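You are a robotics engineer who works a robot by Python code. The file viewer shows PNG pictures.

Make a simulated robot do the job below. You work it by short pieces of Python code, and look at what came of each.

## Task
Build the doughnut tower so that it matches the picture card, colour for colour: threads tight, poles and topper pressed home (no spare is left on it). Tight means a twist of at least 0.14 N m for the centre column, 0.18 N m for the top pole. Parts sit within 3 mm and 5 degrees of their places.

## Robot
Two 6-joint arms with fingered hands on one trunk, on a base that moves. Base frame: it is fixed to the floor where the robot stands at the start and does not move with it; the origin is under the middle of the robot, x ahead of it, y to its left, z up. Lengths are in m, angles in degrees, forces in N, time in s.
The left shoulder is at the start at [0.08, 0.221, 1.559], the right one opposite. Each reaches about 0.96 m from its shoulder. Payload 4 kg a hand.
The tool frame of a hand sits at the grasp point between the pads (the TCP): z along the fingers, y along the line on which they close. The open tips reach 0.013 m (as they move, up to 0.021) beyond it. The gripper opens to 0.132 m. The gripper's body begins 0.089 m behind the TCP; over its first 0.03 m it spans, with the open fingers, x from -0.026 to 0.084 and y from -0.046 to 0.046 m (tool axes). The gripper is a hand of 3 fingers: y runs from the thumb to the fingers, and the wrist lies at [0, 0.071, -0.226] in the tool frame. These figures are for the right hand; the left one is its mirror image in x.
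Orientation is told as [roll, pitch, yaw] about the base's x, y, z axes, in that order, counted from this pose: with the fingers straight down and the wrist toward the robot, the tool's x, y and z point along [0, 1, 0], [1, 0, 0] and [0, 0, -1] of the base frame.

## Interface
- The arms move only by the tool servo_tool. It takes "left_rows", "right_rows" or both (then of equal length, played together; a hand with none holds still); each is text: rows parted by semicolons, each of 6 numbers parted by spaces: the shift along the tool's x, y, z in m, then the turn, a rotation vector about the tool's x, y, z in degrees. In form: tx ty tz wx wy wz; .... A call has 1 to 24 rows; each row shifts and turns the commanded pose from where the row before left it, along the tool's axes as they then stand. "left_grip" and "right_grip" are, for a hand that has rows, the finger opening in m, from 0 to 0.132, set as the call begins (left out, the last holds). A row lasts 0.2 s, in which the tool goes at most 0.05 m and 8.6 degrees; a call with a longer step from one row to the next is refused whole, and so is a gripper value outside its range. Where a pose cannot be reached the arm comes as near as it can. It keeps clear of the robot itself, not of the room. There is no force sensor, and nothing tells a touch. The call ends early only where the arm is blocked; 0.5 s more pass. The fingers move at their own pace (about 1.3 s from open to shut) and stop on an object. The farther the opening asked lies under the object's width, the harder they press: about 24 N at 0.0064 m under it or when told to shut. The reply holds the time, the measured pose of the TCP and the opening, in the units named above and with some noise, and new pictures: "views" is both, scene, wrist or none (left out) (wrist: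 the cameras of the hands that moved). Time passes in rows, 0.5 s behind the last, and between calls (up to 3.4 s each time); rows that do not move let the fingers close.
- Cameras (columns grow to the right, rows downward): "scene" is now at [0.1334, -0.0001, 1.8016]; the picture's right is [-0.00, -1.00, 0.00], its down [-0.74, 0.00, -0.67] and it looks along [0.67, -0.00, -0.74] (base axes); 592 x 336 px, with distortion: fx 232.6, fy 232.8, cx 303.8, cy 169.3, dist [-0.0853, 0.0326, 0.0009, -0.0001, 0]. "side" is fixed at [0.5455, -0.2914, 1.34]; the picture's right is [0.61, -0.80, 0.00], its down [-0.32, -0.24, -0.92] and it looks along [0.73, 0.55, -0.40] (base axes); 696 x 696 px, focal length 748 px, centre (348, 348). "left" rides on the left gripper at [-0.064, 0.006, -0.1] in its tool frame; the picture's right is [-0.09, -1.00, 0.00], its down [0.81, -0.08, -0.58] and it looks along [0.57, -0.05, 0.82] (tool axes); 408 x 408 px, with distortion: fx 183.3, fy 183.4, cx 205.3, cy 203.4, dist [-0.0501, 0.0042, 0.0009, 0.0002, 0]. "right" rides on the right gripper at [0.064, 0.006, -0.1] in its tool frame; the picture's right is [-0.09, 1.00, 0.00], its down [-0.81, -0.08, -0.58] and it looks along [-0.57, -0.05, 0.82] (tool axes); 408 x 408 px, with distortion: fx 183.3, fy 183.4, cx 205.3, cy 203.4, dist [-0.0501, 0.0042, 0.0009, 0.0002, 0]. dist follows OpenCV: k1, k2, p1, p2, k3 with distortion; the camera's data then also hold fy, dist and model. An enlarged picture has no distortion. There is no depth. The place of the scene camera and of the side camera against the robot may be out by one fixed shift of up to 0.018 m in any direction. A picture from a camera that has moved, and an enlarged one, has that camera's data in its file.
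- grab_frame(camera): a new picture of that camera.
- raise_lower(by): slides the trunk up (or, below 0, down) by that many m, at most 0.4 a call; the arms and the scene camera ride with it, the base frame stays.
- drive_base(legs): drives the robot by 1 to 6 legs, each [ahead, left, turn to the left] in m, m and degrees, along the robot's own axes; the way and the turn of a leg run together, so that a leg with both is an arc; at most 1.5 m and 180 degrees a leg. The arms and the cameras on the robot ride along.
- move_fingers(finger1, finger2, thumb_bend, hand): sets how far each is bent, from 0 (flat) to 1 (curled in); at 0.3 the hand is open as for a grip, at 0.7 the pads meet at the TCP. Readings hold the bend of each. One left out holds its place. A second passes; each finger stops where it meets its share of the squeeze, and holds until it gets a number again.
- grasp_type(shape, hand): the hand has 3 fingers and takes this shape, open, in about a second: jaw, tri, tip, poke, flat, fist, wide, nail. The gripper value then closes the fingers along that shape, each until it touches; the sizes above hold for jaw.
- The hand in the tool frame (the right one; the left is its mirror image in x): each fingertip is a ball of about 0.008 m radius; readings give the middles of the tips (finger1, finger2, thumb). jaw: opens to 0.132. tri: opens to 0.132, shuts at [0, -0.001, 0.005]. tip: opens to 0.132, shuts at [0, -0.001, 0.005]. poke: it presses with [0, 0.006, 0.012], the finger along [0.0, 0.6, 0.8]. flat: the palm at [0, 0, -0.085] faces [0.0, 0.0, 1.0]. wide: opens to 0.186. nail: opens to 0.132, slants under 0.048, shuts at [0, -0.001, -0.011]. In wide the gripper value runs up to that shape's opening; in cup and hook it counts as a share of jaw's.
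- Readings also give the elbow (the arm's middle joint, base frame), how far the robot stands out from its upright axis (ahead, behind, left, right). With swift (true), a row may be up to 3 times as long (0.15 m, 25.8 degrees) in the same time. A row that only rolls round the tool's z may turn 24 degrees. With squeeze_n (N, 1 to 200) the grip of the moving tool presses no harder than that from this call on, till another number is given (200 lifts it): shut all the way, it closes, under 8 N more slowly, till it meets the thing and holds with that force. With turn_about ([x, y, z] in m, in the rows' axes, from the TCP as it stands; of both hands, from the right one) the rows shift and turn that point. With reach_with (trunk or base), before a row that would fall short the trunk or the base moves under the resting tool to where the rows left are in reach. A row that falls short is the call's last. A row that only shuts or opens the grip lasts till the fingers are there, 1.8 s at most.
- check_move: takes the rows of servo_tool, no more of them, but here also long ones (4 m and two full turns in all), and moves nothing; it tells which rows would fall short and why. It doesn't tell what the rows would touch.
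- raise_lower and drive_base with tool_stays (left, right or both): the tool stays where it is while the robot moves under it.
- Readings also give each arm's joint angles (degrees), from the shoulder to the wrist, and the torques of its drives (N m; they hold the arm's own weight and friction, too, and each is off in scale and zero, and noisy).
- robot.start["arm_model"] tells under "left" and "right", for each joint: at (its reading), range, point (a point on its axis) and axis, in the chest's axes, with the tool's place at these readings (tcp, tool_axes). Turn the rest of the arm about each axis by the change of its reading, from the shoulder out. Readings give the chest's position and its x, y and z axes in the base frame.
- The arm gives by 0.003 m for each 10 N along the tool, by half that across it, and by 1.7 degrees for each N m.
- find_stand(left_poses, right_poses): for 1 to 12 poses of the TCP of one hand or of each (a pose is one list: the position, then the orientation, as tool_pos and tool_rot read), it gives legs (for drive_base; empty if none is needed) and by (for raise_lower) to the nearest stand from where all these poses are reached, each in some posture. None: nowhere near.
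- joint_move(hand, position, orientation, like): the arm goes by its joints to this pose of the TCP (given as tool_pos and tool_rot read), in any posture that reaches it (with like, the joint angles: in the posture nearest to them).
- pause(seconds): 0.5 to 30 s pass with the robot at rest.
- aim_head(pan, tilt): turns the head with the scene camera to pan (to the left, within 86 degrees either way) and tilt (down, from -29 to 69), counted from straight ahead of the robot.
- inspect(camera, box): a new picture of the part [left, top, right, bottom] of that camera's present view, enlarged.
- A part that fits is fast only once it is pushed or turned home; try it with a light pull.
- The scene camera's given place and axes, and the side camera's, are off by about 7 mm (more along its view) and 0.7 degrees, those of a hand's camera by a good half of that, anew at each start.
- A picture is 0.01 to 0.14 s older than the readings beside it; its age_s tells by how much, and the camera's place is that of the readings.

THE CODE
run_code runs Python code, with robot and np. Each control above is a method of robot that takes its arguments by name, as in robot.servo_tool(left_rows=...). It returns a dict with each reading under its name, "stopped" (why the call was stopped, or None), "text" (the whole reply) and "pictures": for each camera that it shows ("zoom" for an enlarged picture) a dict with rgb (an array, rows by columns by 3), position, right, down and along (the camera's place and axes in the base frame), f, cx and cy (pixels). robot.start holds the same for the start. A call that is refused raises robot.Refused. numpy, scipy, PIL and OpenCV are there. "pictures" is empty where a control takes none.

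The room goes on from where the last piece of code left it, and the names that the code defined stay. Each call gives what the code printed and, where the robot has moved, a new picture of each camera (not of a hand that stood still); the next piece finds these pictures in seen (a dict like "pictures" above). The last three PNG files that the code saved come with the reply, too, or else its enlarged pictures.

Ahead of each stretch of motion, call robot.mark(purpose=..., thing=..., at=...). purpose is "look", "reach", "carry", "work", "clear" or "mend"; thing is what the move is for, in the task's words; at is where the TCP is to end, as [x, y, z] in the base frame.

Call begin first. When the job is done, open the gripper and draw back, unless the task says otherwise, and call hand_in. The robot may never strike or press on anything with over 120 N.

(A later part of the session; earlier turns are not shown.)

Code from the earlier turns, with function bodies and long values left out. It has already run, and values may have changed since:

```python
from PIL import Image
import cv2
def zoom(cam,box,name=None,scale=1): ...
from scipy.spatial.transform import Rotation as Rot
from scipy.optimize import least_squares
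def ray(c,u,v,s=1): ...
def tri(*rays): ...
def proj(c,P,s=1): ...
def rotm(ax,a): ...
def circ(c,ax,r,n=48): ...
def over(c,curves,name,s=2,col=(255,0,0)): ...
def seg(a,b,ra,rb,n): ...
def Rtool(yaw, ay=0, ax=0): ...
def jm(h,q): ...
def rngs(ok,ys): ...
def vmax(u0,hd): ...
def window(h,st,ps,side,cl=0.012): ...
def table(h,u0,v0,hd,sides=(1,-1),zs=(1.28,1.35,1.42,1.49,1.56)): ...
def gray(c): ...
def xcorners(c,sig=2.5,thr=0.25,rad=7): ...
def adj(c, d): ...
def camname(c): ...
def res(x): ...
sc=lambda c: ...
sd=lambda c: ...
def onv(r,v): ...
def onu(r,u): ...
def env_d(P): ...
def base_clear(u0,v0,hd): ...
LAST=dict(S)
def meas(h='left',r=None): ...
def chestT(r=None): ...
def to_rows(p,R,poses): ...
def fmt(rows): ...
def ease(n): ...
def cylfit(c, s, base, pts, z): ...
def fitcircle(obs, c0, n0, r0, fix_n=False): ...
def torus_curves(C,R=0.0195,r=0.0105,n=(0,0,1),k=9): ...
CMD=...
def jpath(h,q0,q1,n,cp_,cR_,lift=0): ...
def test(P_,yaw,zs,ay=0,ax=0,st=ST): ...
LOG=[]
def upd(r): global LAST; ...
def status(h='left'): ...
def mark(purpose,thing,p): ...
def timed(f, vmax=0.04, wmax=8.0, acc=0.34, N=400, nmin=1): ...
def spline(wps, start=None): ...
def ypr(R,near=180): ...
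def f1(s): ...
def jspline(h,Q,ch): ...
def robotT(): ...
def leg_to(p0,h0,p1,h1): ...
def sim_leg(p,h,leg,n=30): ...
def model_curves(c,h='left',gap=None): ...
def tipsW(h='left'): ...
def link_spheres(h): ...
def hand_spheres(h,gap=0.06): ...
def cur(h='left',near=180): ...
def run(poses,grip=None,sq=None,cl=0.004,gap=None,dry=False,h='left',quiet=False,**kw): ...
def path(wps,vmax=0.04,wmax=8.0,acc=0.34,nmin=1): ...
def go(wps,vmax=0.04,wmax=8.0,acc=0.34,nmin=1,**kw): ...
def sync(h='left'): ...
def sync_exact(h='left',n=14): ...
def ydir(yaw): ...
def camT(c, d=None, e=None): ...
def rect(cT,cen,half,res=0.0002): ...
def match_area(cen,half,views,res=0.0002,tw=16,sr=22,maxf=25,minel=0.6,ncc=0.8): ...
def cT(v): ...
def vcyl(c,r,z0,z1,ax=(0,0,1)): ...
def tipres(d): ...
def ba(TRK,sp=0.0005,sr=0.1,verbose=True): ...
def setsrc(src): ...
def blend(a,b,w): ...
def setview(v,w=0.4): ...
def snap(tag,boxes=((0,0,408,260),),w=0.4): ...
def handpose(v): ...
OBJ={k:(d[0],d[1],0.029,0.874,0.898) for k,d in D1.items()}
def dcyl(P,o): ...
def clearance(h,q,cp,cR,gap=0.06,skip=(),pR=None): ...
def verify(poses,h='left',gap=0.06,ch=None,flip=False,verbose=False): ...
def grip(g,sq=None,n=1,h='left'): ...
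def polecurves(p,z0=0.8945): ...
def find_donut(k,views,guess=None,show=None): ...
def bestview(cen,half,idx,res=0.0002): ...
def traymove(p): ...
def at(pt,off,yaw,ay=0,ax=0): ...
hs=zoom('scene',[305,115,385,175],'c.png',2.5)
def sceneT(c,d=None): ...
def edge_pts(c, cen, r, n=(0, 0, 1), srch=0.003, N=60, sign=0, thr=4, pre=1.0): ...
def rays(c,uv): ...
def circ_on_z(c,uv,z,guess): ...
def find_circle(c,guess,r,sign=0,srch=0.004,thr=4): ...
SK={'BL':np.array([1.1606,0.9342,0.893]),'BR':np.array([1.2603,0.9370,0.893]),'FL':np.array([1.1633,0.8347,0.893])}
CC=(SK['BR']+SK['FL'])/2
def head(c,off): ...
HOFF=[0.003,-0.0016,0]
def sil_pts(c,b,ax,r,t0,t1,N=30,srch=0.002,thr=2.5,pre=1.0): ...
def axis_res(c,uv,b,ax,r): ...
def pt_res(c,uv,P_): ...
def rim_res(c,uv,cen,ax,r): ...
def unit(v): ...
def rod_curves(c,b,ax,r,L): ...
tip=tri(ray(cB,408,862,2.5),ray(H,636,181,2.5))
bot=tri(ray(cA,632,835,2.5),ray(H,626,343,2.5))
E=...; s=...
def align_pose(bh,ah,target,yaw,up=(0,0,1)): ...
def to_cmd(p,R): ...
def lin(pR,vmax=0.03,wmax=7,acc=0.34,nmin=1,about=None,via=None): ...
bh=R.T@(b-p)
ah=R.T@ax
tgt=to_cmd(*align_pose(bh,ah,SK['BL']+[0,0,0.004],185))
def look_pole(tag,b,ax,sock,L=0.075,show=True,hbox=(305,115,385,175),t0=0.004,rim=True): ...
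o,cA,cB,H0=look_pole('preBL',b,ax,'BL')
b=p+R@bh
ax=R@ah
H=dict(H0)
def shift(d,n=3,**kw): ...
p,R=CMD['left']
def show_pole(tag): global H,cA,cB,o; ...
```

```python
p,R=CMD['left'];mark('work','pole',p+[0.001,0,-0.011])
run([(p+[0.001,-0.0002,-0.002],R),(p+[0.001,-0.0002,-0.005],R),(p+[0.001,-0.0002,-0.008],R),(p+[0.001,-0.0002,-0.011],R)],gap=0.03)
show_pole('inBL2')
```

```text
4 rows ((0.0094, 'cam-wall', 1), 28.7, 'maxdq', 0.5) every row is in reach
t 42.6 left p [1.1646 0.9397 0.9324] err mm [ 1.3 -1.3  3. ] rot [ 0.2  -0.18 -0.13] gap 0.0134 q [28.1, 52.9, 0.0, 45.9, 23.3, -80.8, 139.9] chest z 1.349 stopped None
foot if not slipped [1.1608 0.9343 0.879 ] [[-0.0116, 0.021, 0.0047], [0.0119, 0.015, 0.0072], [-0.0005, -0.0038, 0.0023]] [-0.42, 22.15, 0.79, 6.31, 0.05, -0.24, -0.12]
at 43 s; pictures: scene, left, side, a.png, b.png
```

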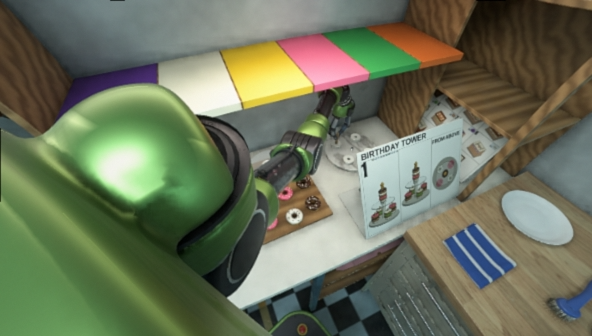

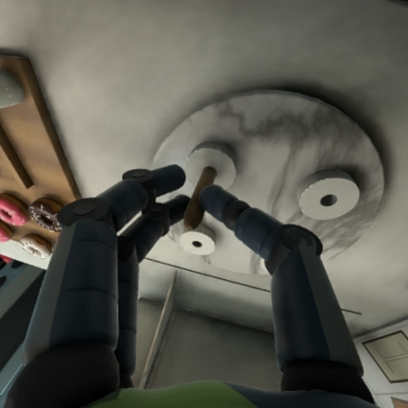

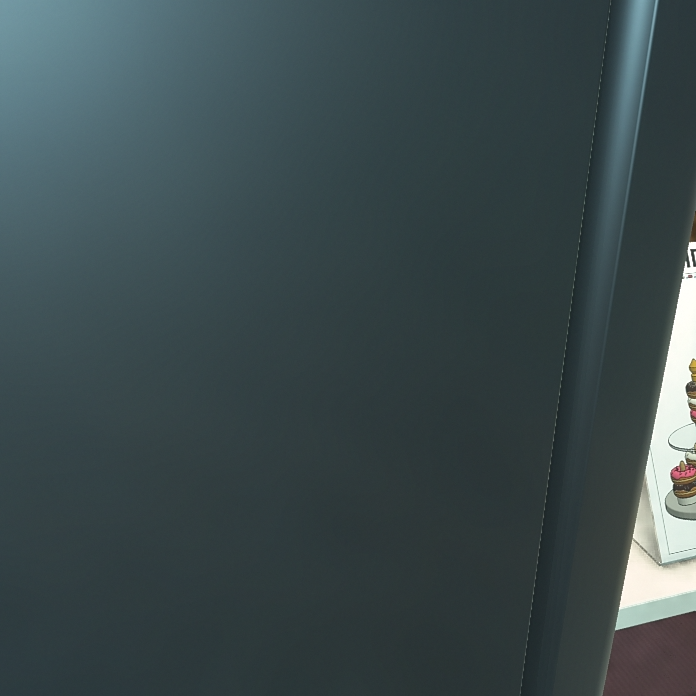

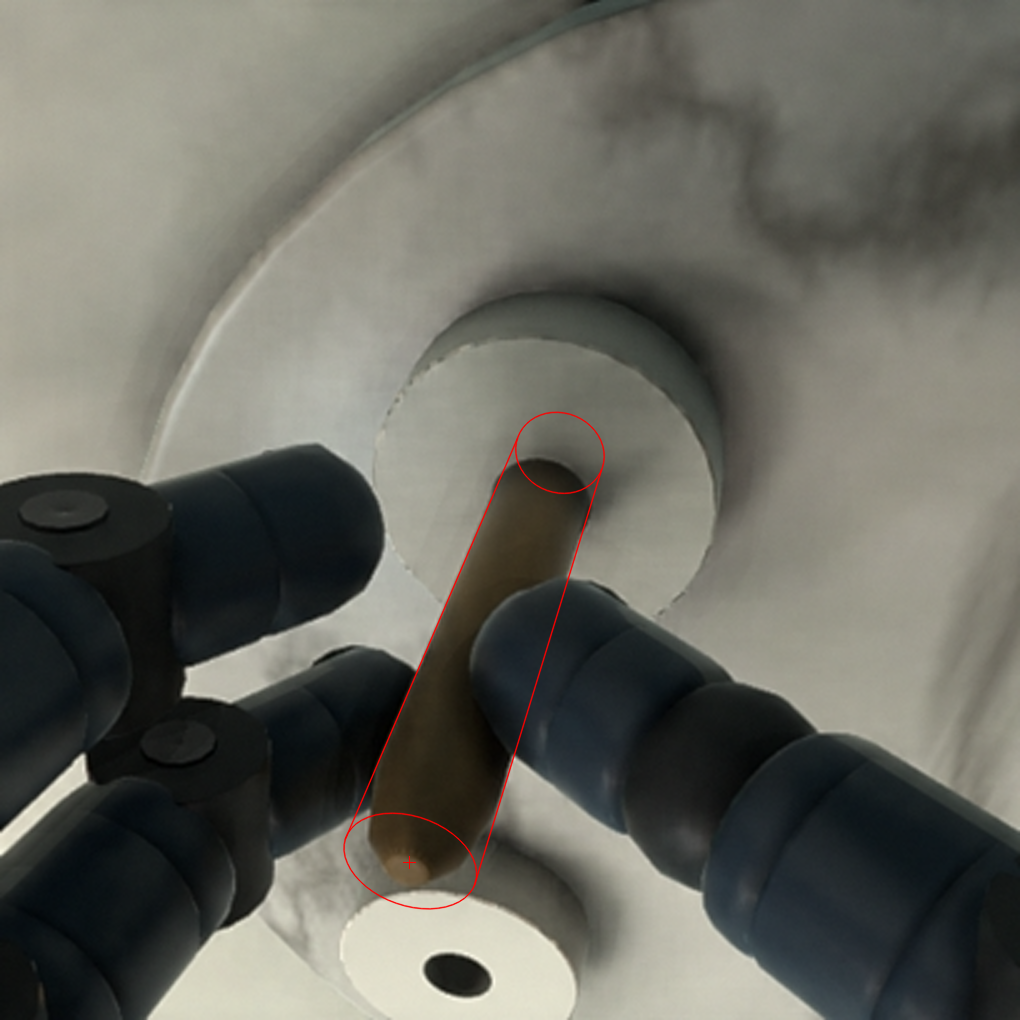

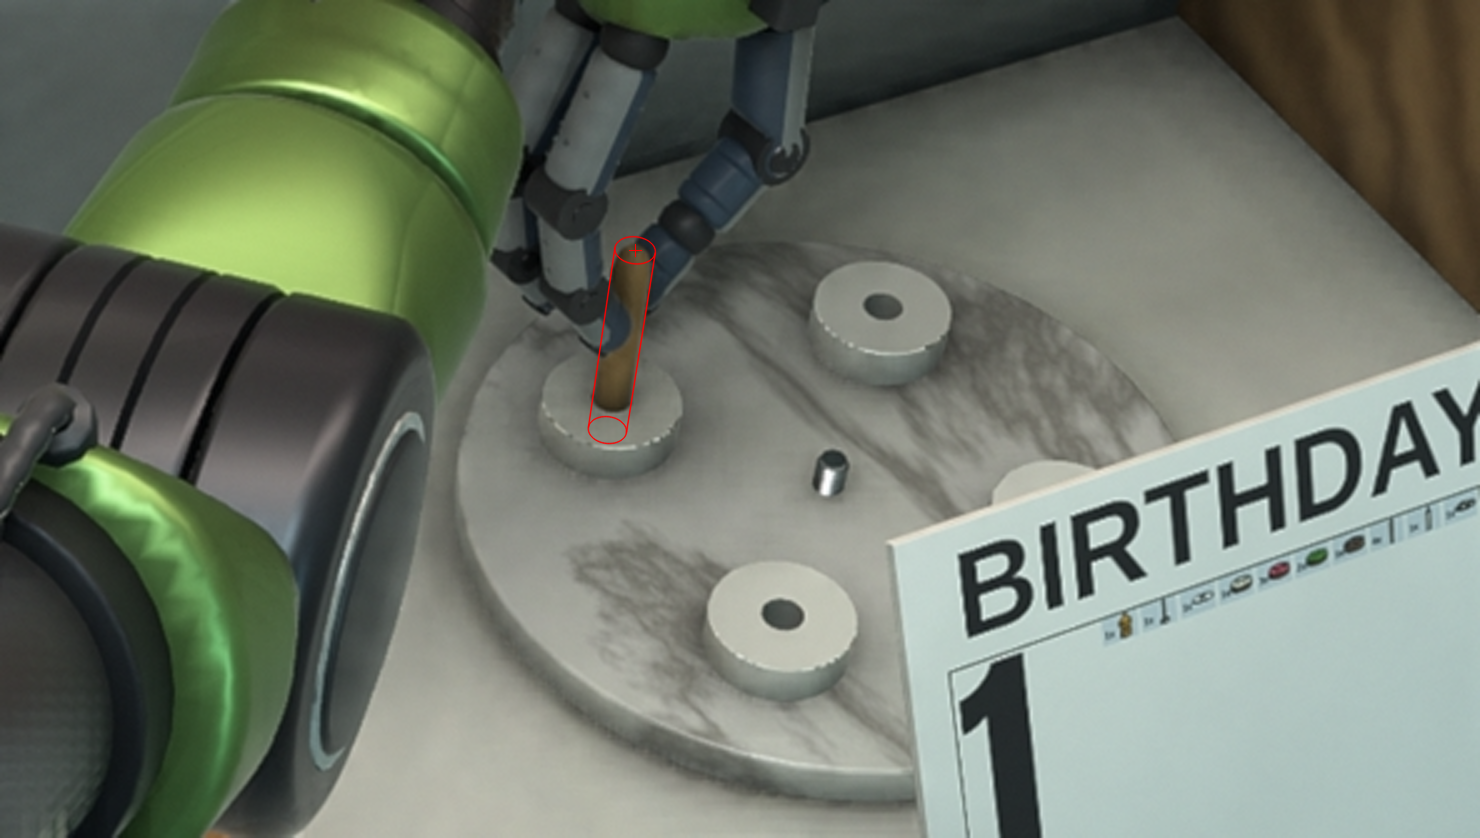

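```python
def force():
    # rough upward force on the hand from shoulder and elbow torques, against the last free reading
    return np.array(LAST['left_joint torques'])[[1,3]]
mark('work','pole',CMD['left'][0]-[0,0,0.005]);shift([0,0,-0.005],3,gap=0.03,cl=-0.02);print(force())
show_pole('inBL3')
def tip_px(c,s=2.5): return proj(c,(lambda p,R:p+R@bh+R@ah*0.075)(*meas()),s)
```

```text
3 rows ((0.0094, 'cam-wall', 1), 27.7, 'maxdq', 0.5) every row is in reach
t 43.5 left p [1.1645 0.9412 0.9283] err mm [1.2 0.3 3.9] rot [ 0.2  -0.18 -0.03] gap 0.0128 q [28.1, 53.0, 0.0, 45.0, 23.4, -80.1, 139.6] chest z 1.349 stopped None
[21.08  5.63]
foot if not slipped [1.1607 0.9358 0.8749] [[-0.0116, 0.021, 0.0047], [0.0119, 0.015, 0.0072], [0.0004, -0.0033, 0.0012]] [0.36, 21.08, 0.42, 5.63, -0.11, -0.13, -0.2]
at 43 s; pictures: scene, left, side, a.png, b.png
```

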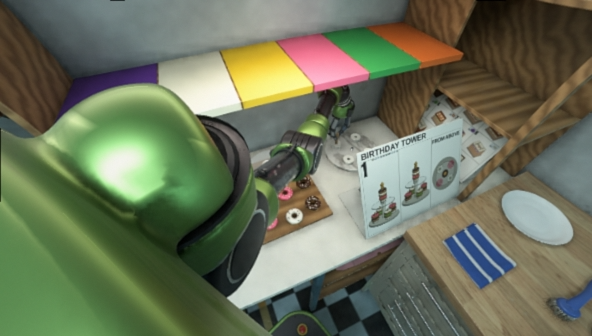

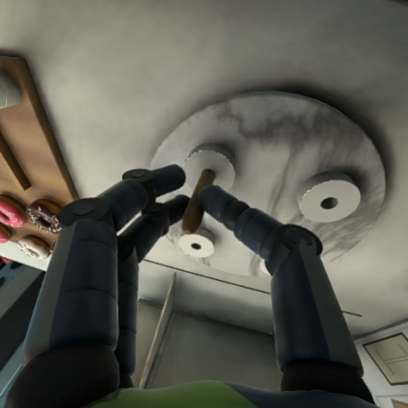

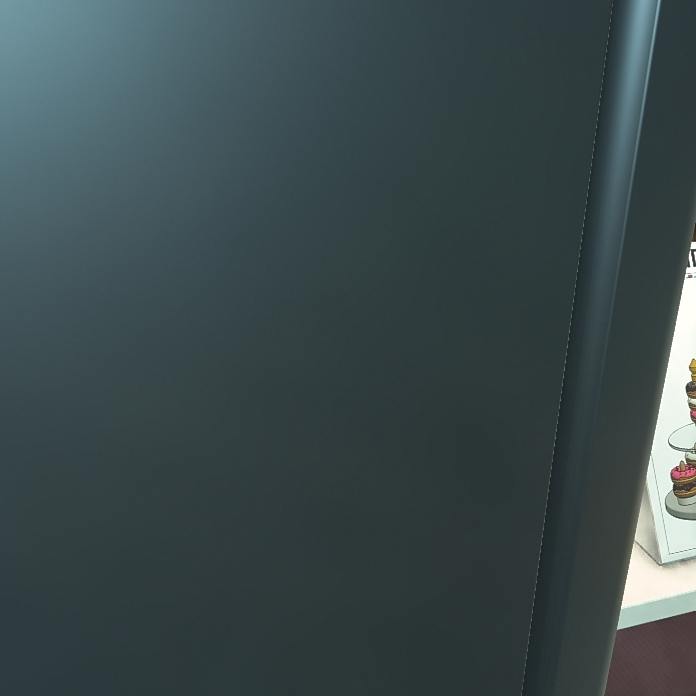

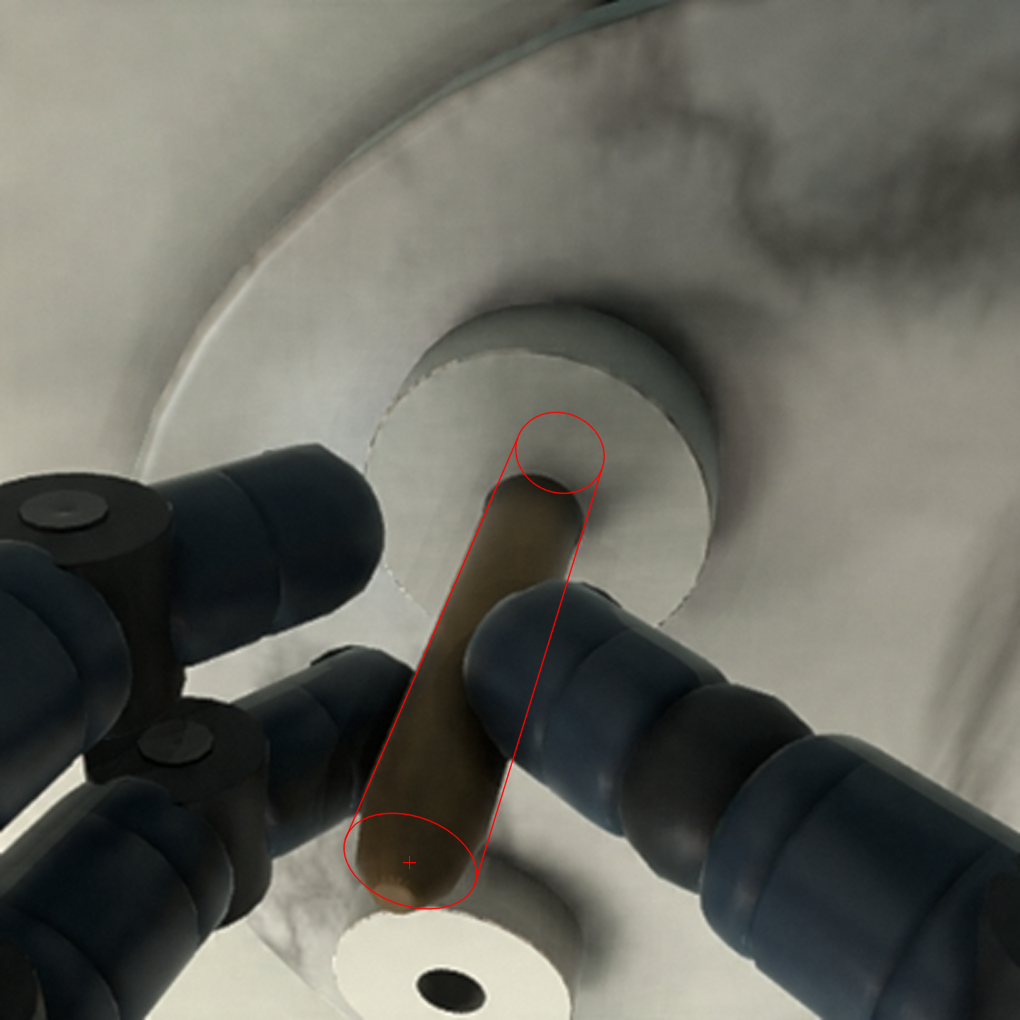

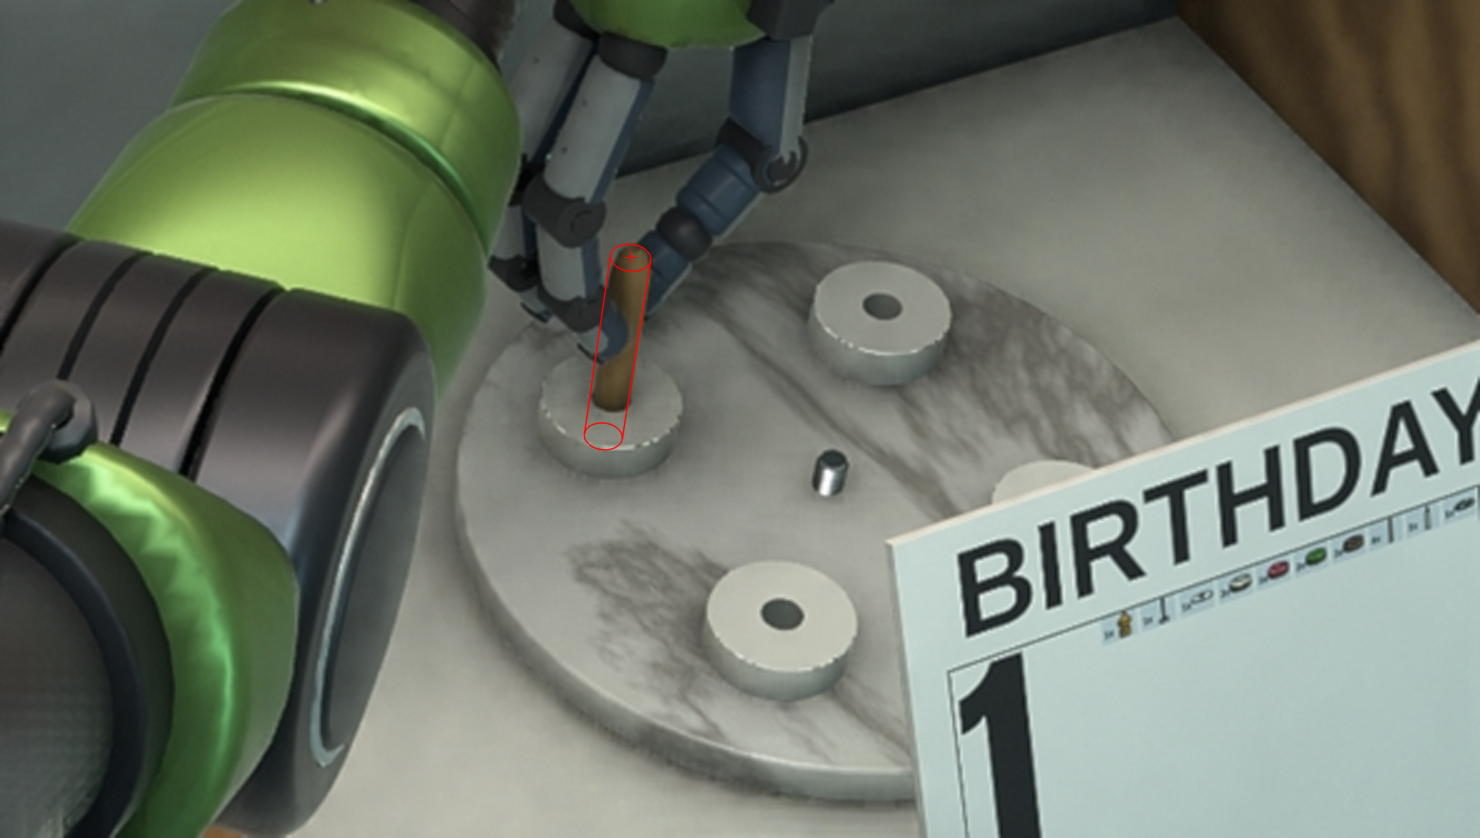

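```python
Hb=zoom('scene',[328,124,348,150])
mark('work','pole',CMD['left'][0]+[0,0,0.008]);shift([0,0,0.008],3,gap=0.03,cl=-0.02);print(force())
show_pole('pullBL');Ha=zoom('scene',[328,124,348,150])
Image.fromarray(np.hstack([Hb['rgb'][:,150:450],Ha['rgb'][:,150:450]]).astype(np.uint8)).resize((1500,838),Image.BICUBIC).save('b.png')
```

```text
3 rows ((0.0094, 'cam-wall', 1), 27.8, 'maxdq', 0.7) every row is in reach
t 44.2 left p [1.1642 0.9404 0.9303] err mm [ 0.9 -0.6 -2.1] rot [ 0.1  -0.09 -0.11] gap 0.0135 q [28.1, 52.8, 0.0, 46.0, 23.3, -80.7, 139.8] chest z 1.348 stopped None
[26.07  8.46]
foot if not slipped [1.1603 0.9349 0.8769] [[-0.0116, 0.021, 0.0047], [0.0119, 0.015, 0.0072], [-0.0008, -0.0033, 0.0021]] [0.75, 26.07, 0.41, 8.46, 0.06, -0.4, 0.06]
at 44 s; pictures: scene, side, a.png, b.png
```

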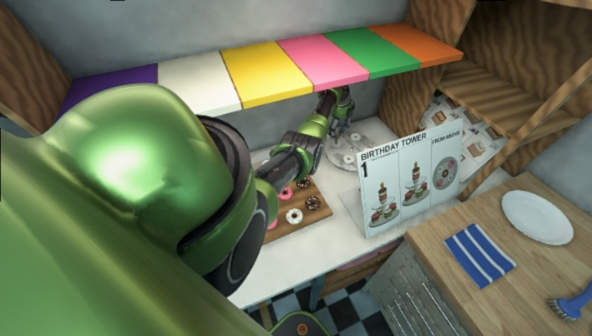

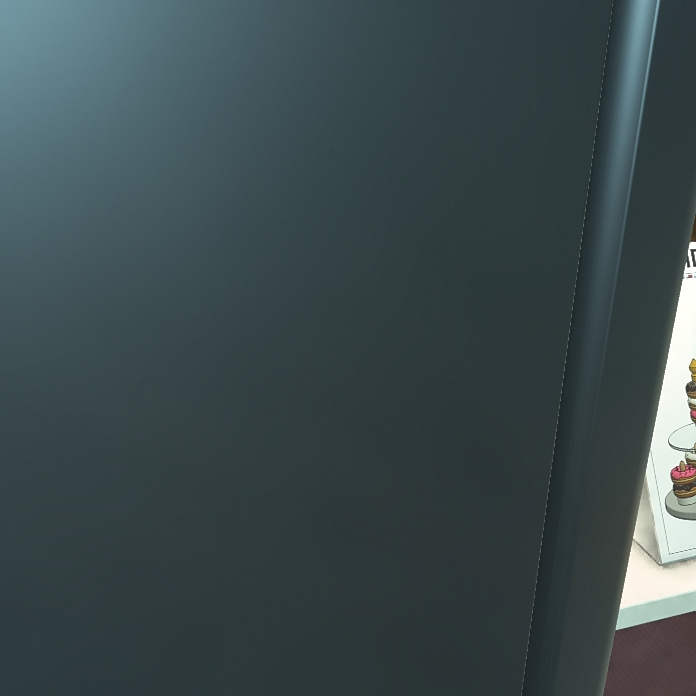

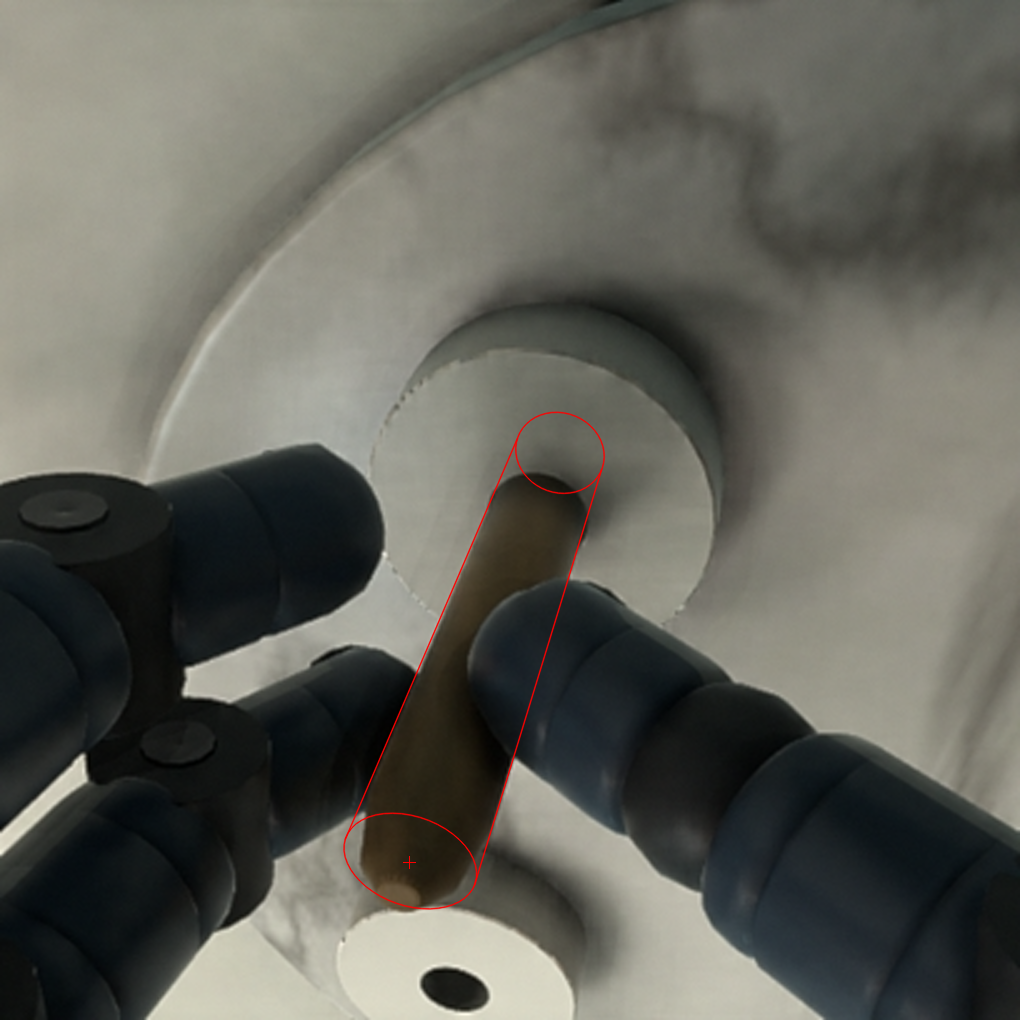

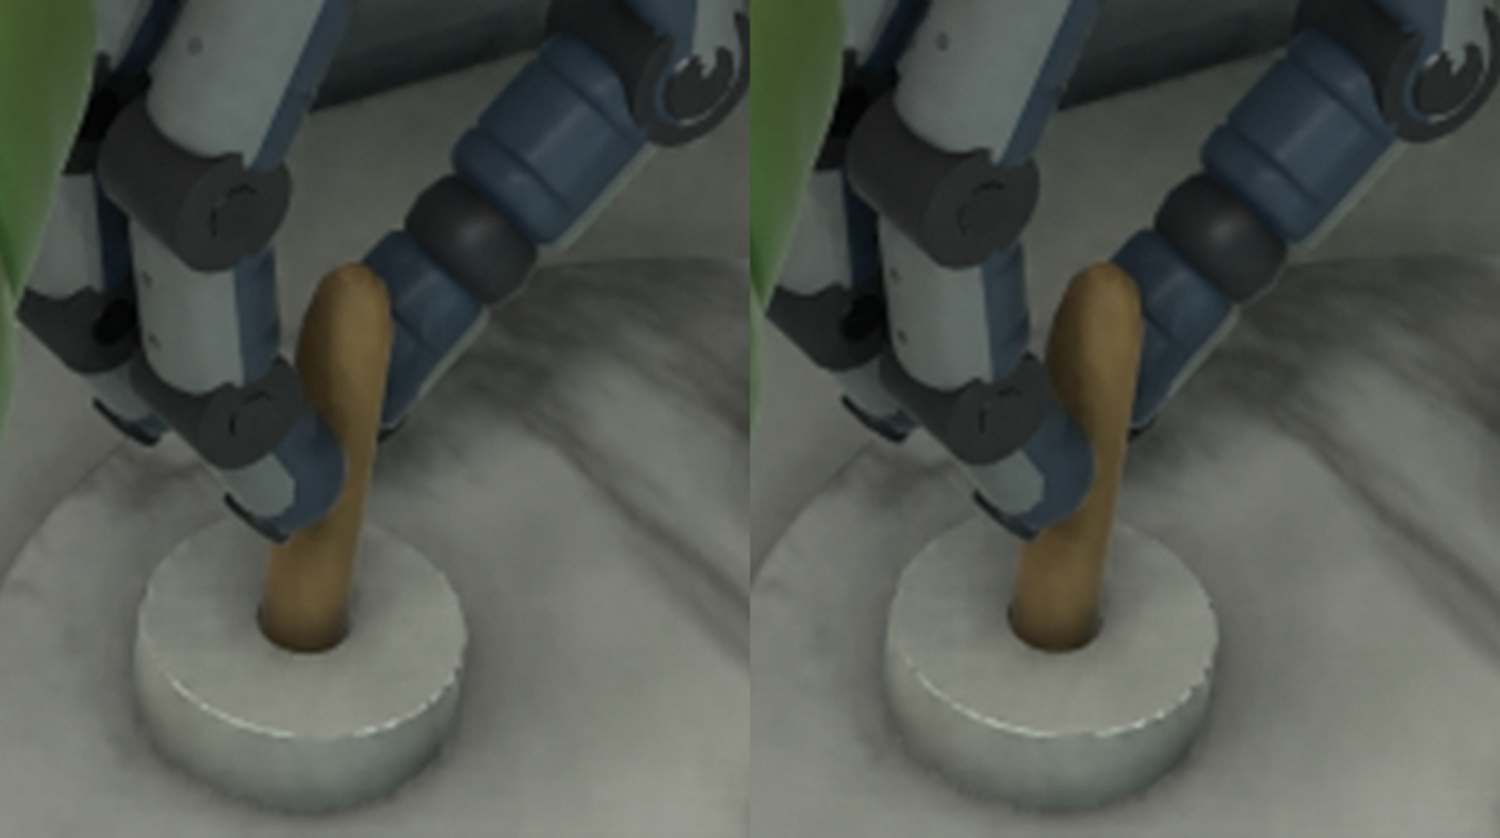

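```python
mark('work','pole',CMD['left'][0]+[0,0,0.004]);shift([0,0,0.004],2,gap=0.03,cl=-0.02);print(force())
show_pole('pullBL2');Ha=zoom('scene',[328,124,348,150])
def pair(A,Bb,name='b.png'): Image.fromarray(np.hstack([A['rgb'][:,150:450],Bb['rgb'][:,150:450]]).astype(np.uint8)).resize((1500,838),Image.BICUBIC).save(name)
pair(Hb,Ha)
```

```text
2 rows ((0.0094, 'cam-wall', 1), 30.0, 'maxdq', 0.3) every row is in reach
t 44.9 left p [1.1635 0.9422 0.9345] err mm [ 0.2  1.2 -1.9] rot [ 0.11 -0.29 -0.11] gap 0.0138 q [28.1, 52.7, 0.0, 46.9, 23.3, -81.4, 140.1] chest z 1.348 stopped None
[28.1   9.37]
foot if not slipped [1.1599 0.9367 0.8811] [[-0.0116, 0.021, 0.0047], [0.0119, 0.015, 0.0072], [-0.0002, -0.005, 0.002]] [-0.5, 28.1, 0.51, 9.37, 0.52, -0.42, 0.15]
at 45 s; pictures: scene, left, side, a.png, b.png
```

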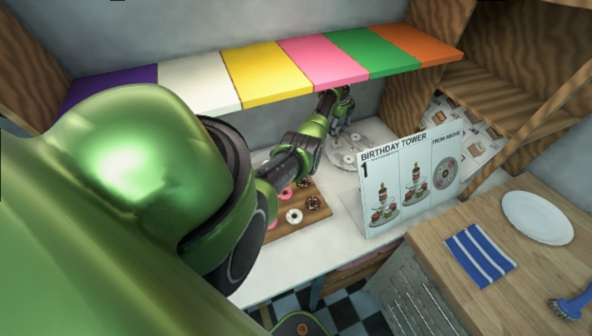

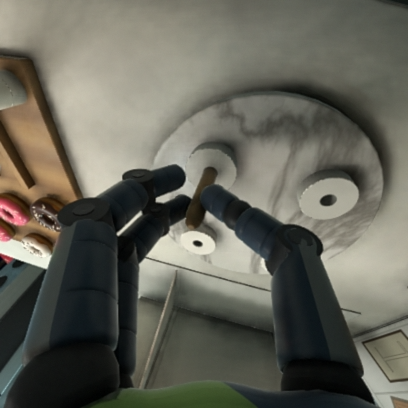

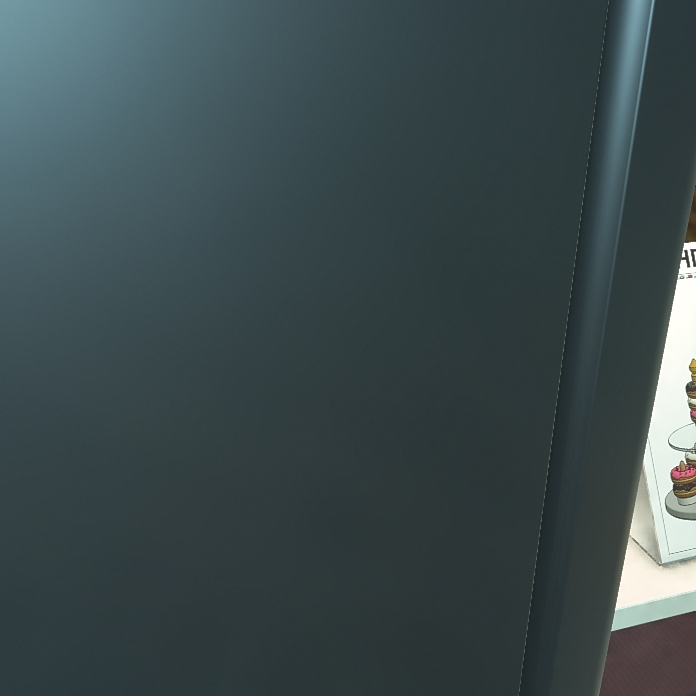

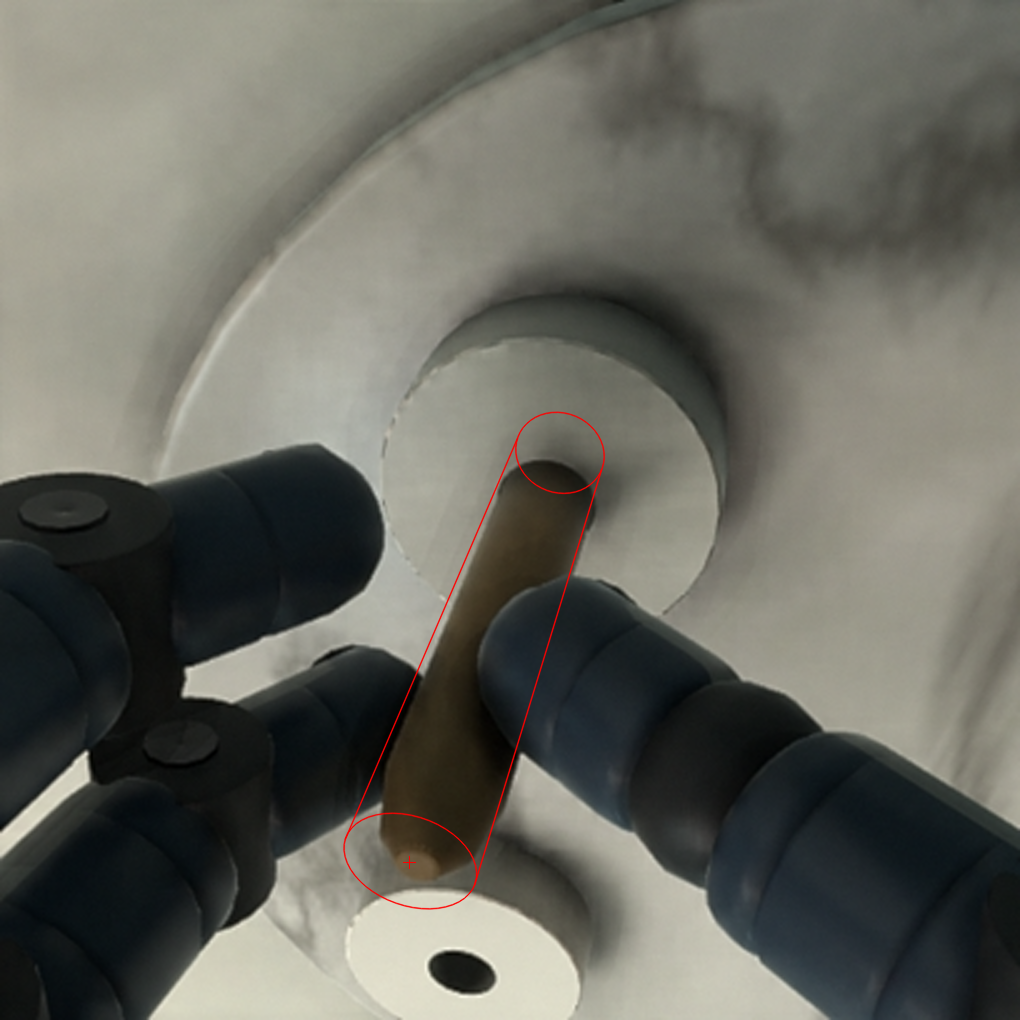

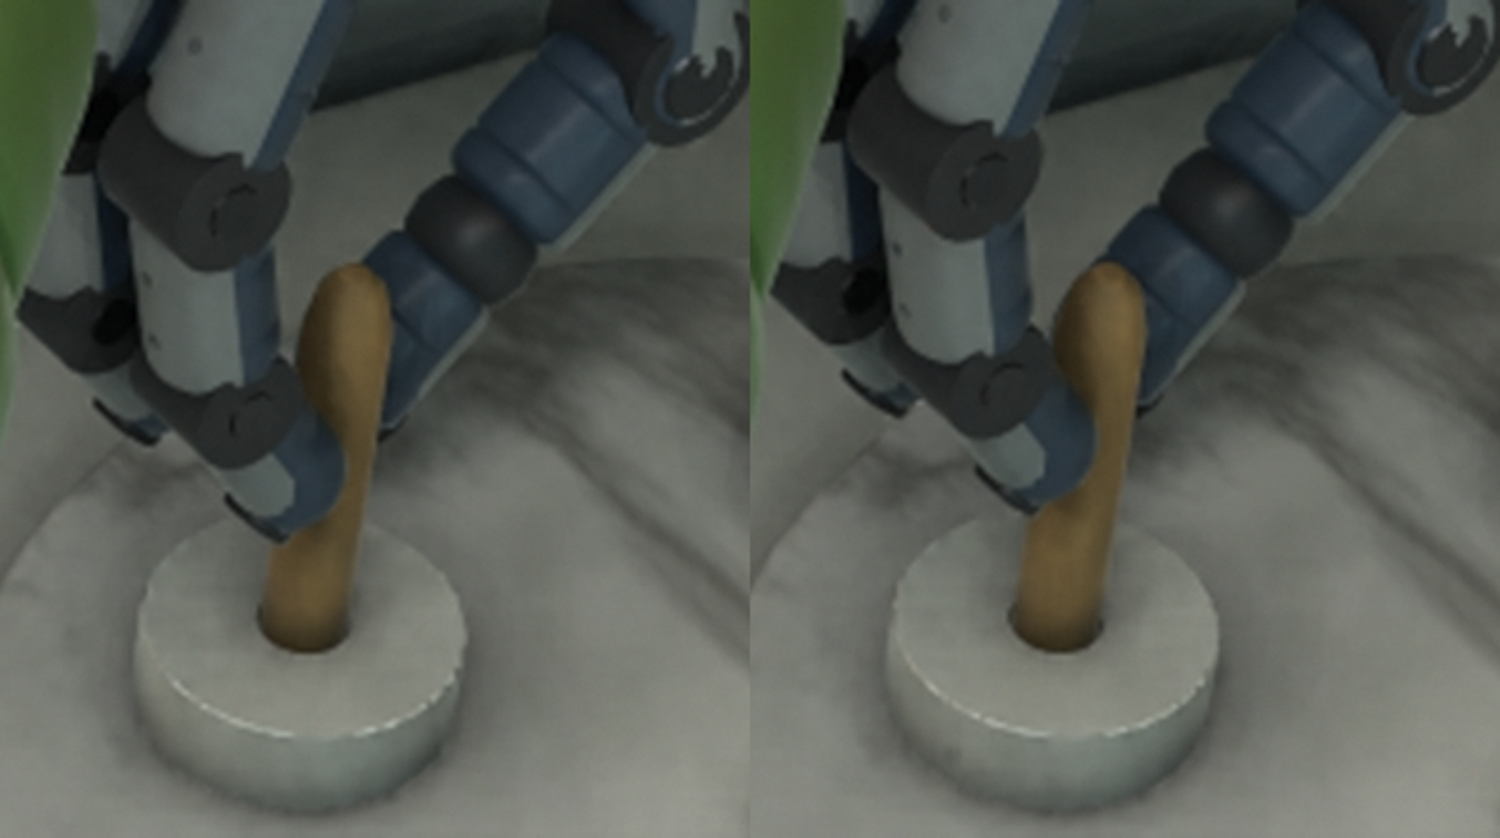

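```python
def tipz(H,xy,uv,s=1):
    o_,d=ray(H,*uv,s);t=((np.array(xy[:2])-o_[:2])@d[:2])/(d[:2]@d[:2]);return o_+t*d
HELD=None;OBJ['poleBL']=(SK['BL'][0],SK['BL'][1],0.006,0.88,0.955);SKIP={'poleBL'}
cB_=cT(o[1]);sBL=find_circle(cB_,SK['BL'],0.0217);print(sBL)
for z in(0.878,0.879,0.880,0.881,0.882):
    uv=edge_pts(cB_,[sBL[0],sBL[1],z],0.0219,srch=0.002,N=120,thr=2);uv=uv[uv[:,1]<135];d=rays(cB_,uv);P_=cB_['position']+d*((z-cB_['position'][2])/d[:,2])[:,None];print(z,len(uv),np.median(np.linalg.norm(P_[:,:2]-sBL[:2],axis=1)))
TH=np.array([0,-0.0238,0.004]);c=cur()
top=np.r_[SK['BL'][:2]+[-0.0008,0],0.955]
mark('clear','pole',CMD['left'][0]);grip(0.03)
W=[[c[0],c[1],c[2]+0.012,*c[3:]],at(top+[0,0,0.016],[0,-0.008,0.004],185,2,-7),at(top+[0,0,0.013],TH,185,0,-6)]
mark('work','pole',W[-1][:3]);go(W,vmax=0.02)
o=snap('thumbBL',((130,100,280,250),),w=0);cB=cT(o[0]);print('thumb',tipsW()[2],find_circle(cB,SK['BL'],0.0217))
over(cB,[circ(q,q-cB['position'],0.008) for q in tipsW()]+polecurves(np.r_[SK['BL'][:2],0.955],0.893),'a.png',2.5)
Hb=zoom('scene',[328,120,348,146]);pair(Hb,Hb)
```

```text
[ 1.1603  0.9362  0.893   0.0215 36.    ]
0.878 29 0.022095918992876006
0.879 29 0.021847014775083676
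0.88 27 0.0220410215815414
0.881 27 0.022361045953852
0.882 25 0.02259575797323245
t 46.4 left p [1.1635 0.9407 0.9367] err mm [ 0.2 -0.2  0.3] rot [ 0.11 -0.19 -0.01] gap 0.0303 q [28.1, 52.9, 0.0, 46.7, 23.3, -81.5, 140.2] chest z 1.348 stopped None
tips [[-0.0119, 0.0231, 0.0048], [0.0117, 0.0237, 0.0045], [0.0005, -0.0247, 0.0042]] [0.61, 0.61, 0.61]
5 rows ((0.0094, 'cam-wall', 1), 27.0, 'maxdq', 12.5) every row is in reach
t 47.9 left p [1.1371 0.9322 0.9743] err mm [ 0.4  0.1 -0.2] rot [-0.09 -0.11  0.26] gap 0.0308 q [29.0, 42.6, 0.0, 72.2, 22.6, -88.6, 141.9] chest z 1.348 stopped None
thumb [1.1612 0.934  0.9676] [ 1.1596  0.9354  0.893   0.0217 46.    ]
at 48 s; pictures: scene, left, side, a.png, b.png
```

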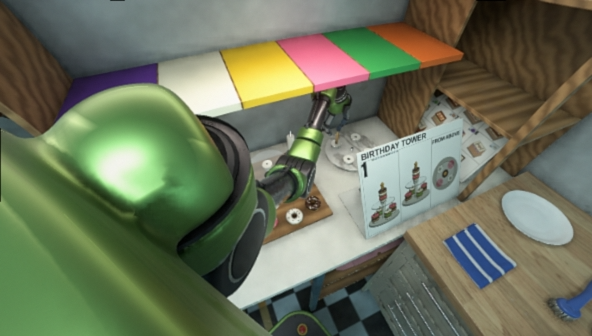

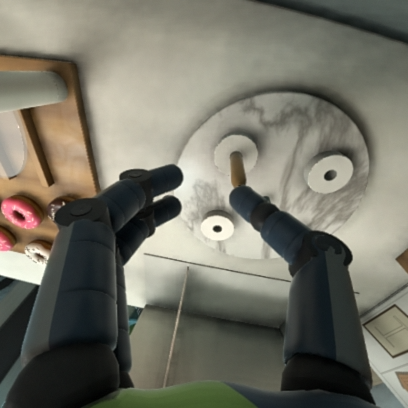

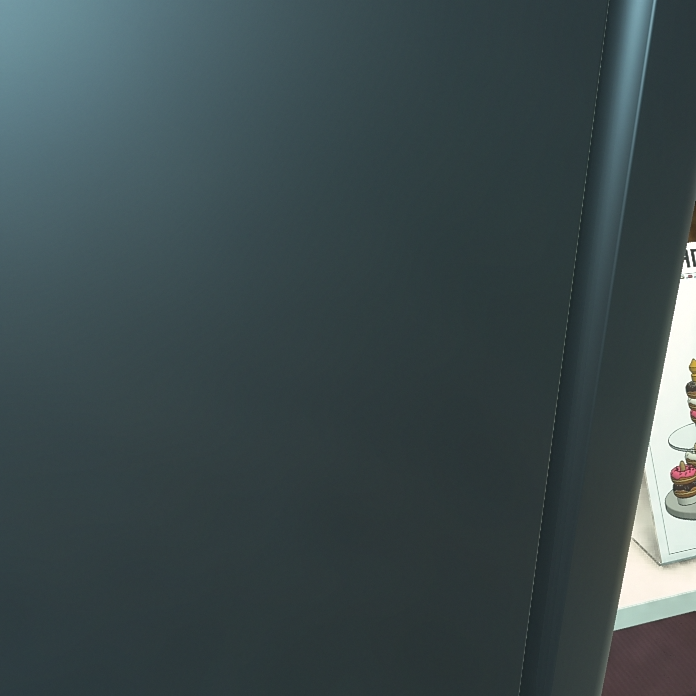

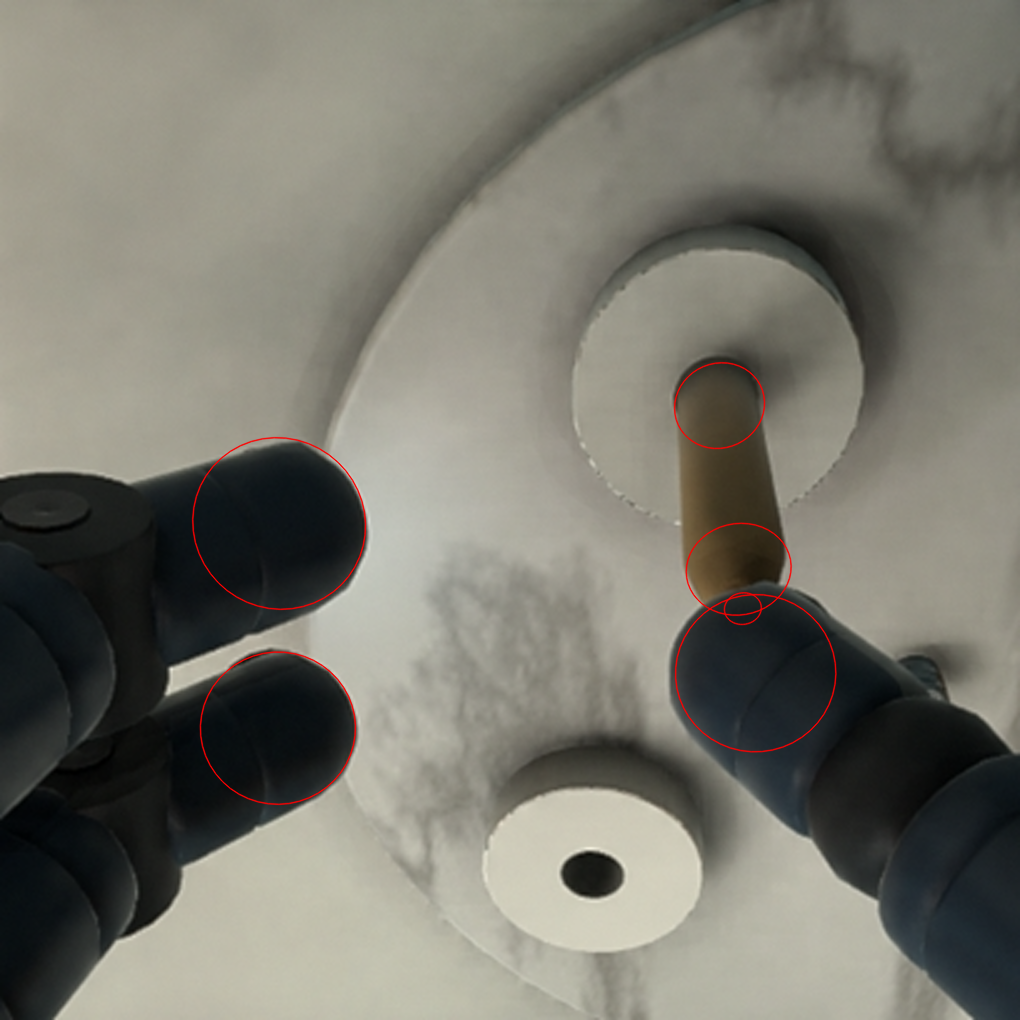

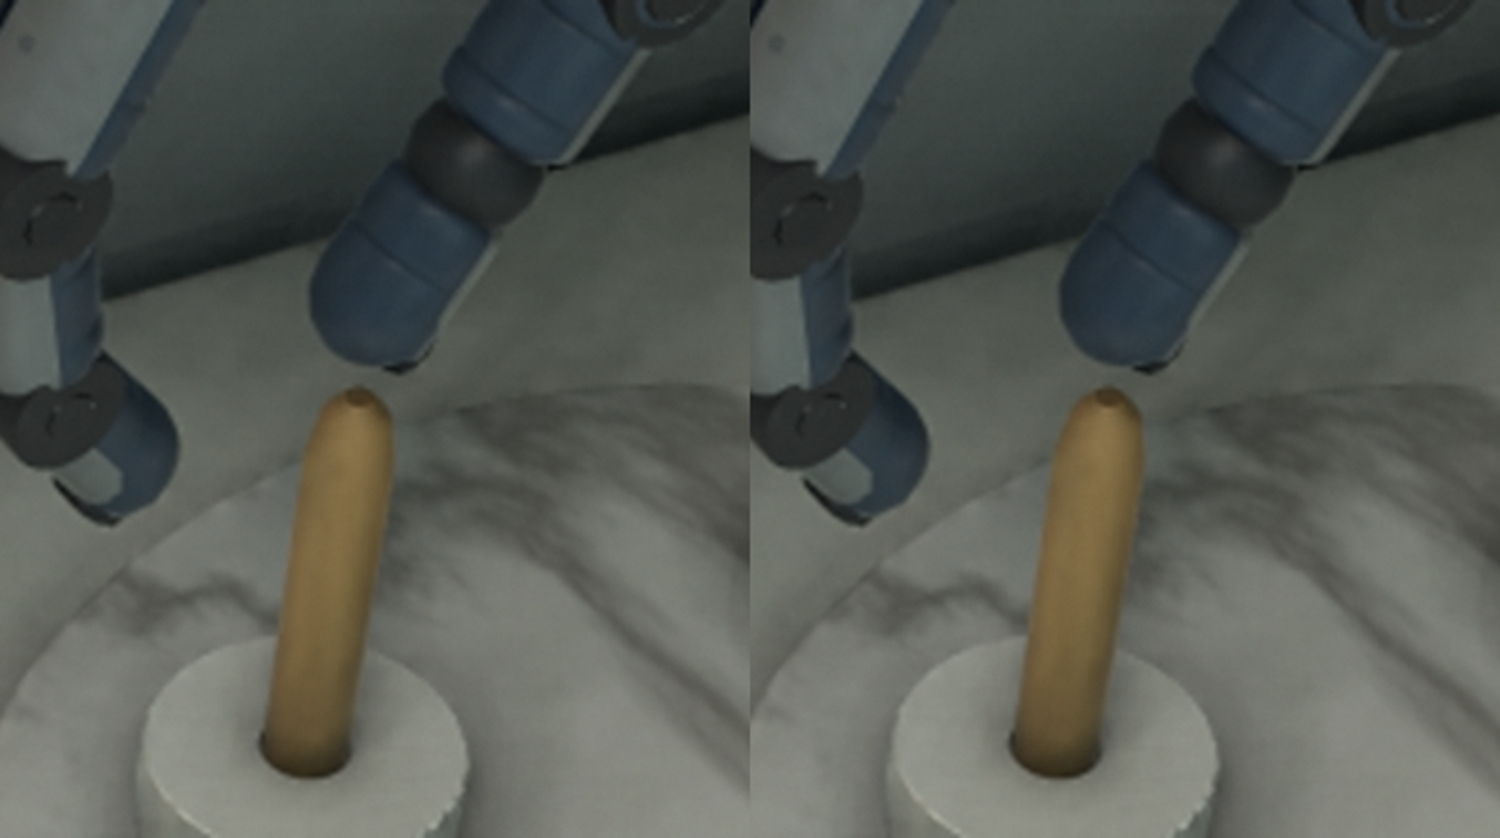

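```python
def head_tip(Hc,xy,uv,s=2.5):
    H=sceneT(Hc);g=find_circle(H,np.r_[xy[:2],0.893]+HOFF,0.0217,0,0.003);return g,tipz(H,g,uv,s)
print(head_tip(Hb,SK['BL'],(359+375,398)))
p,R=CMD['left'];d=np.array([-0.0012,0.001,0]);mark('work','pole',p+d-[0,0,0.017])
run([(p+d+[0,0,-z],R) for z in(0.002,0.006,0.010,0.014,0.017)],gap=0.03,cl=-0.02);print(force(),LAST['left_fingertips'])
Ha=zoom('scene',[328,120,348,146]);pair(Hb,Ha)
```

```text
(array([ 1.1631,  0.932 ,  0.893 ,  0.0218, 29.    ]), array([1.163 , 0.9321, 0.9555]))
5 rows ((0.0246, 'wrist-shelf', 1), 27.2, 'maxdq', 0.5) every row is in reach
t 49.4 left p [1.1367 0.932  0.9674] err mm [ 1.3 -1.2  9.9] rot [ 0.2  -1.09  0.24] gap 0.0301 q [29.3, 42.1, 0.0, 71.5, 23.2, -86.8, 141.1] chest z 1.348 stopped None
[10.73  1.83] [[-0.0119, 0.0231, 0.0048], [0.0117, 0.0237, 0.0045], [-0.0002, -0.0223, 0.0027]]
at 49 s; pictures: scene, left, side, b.png
```

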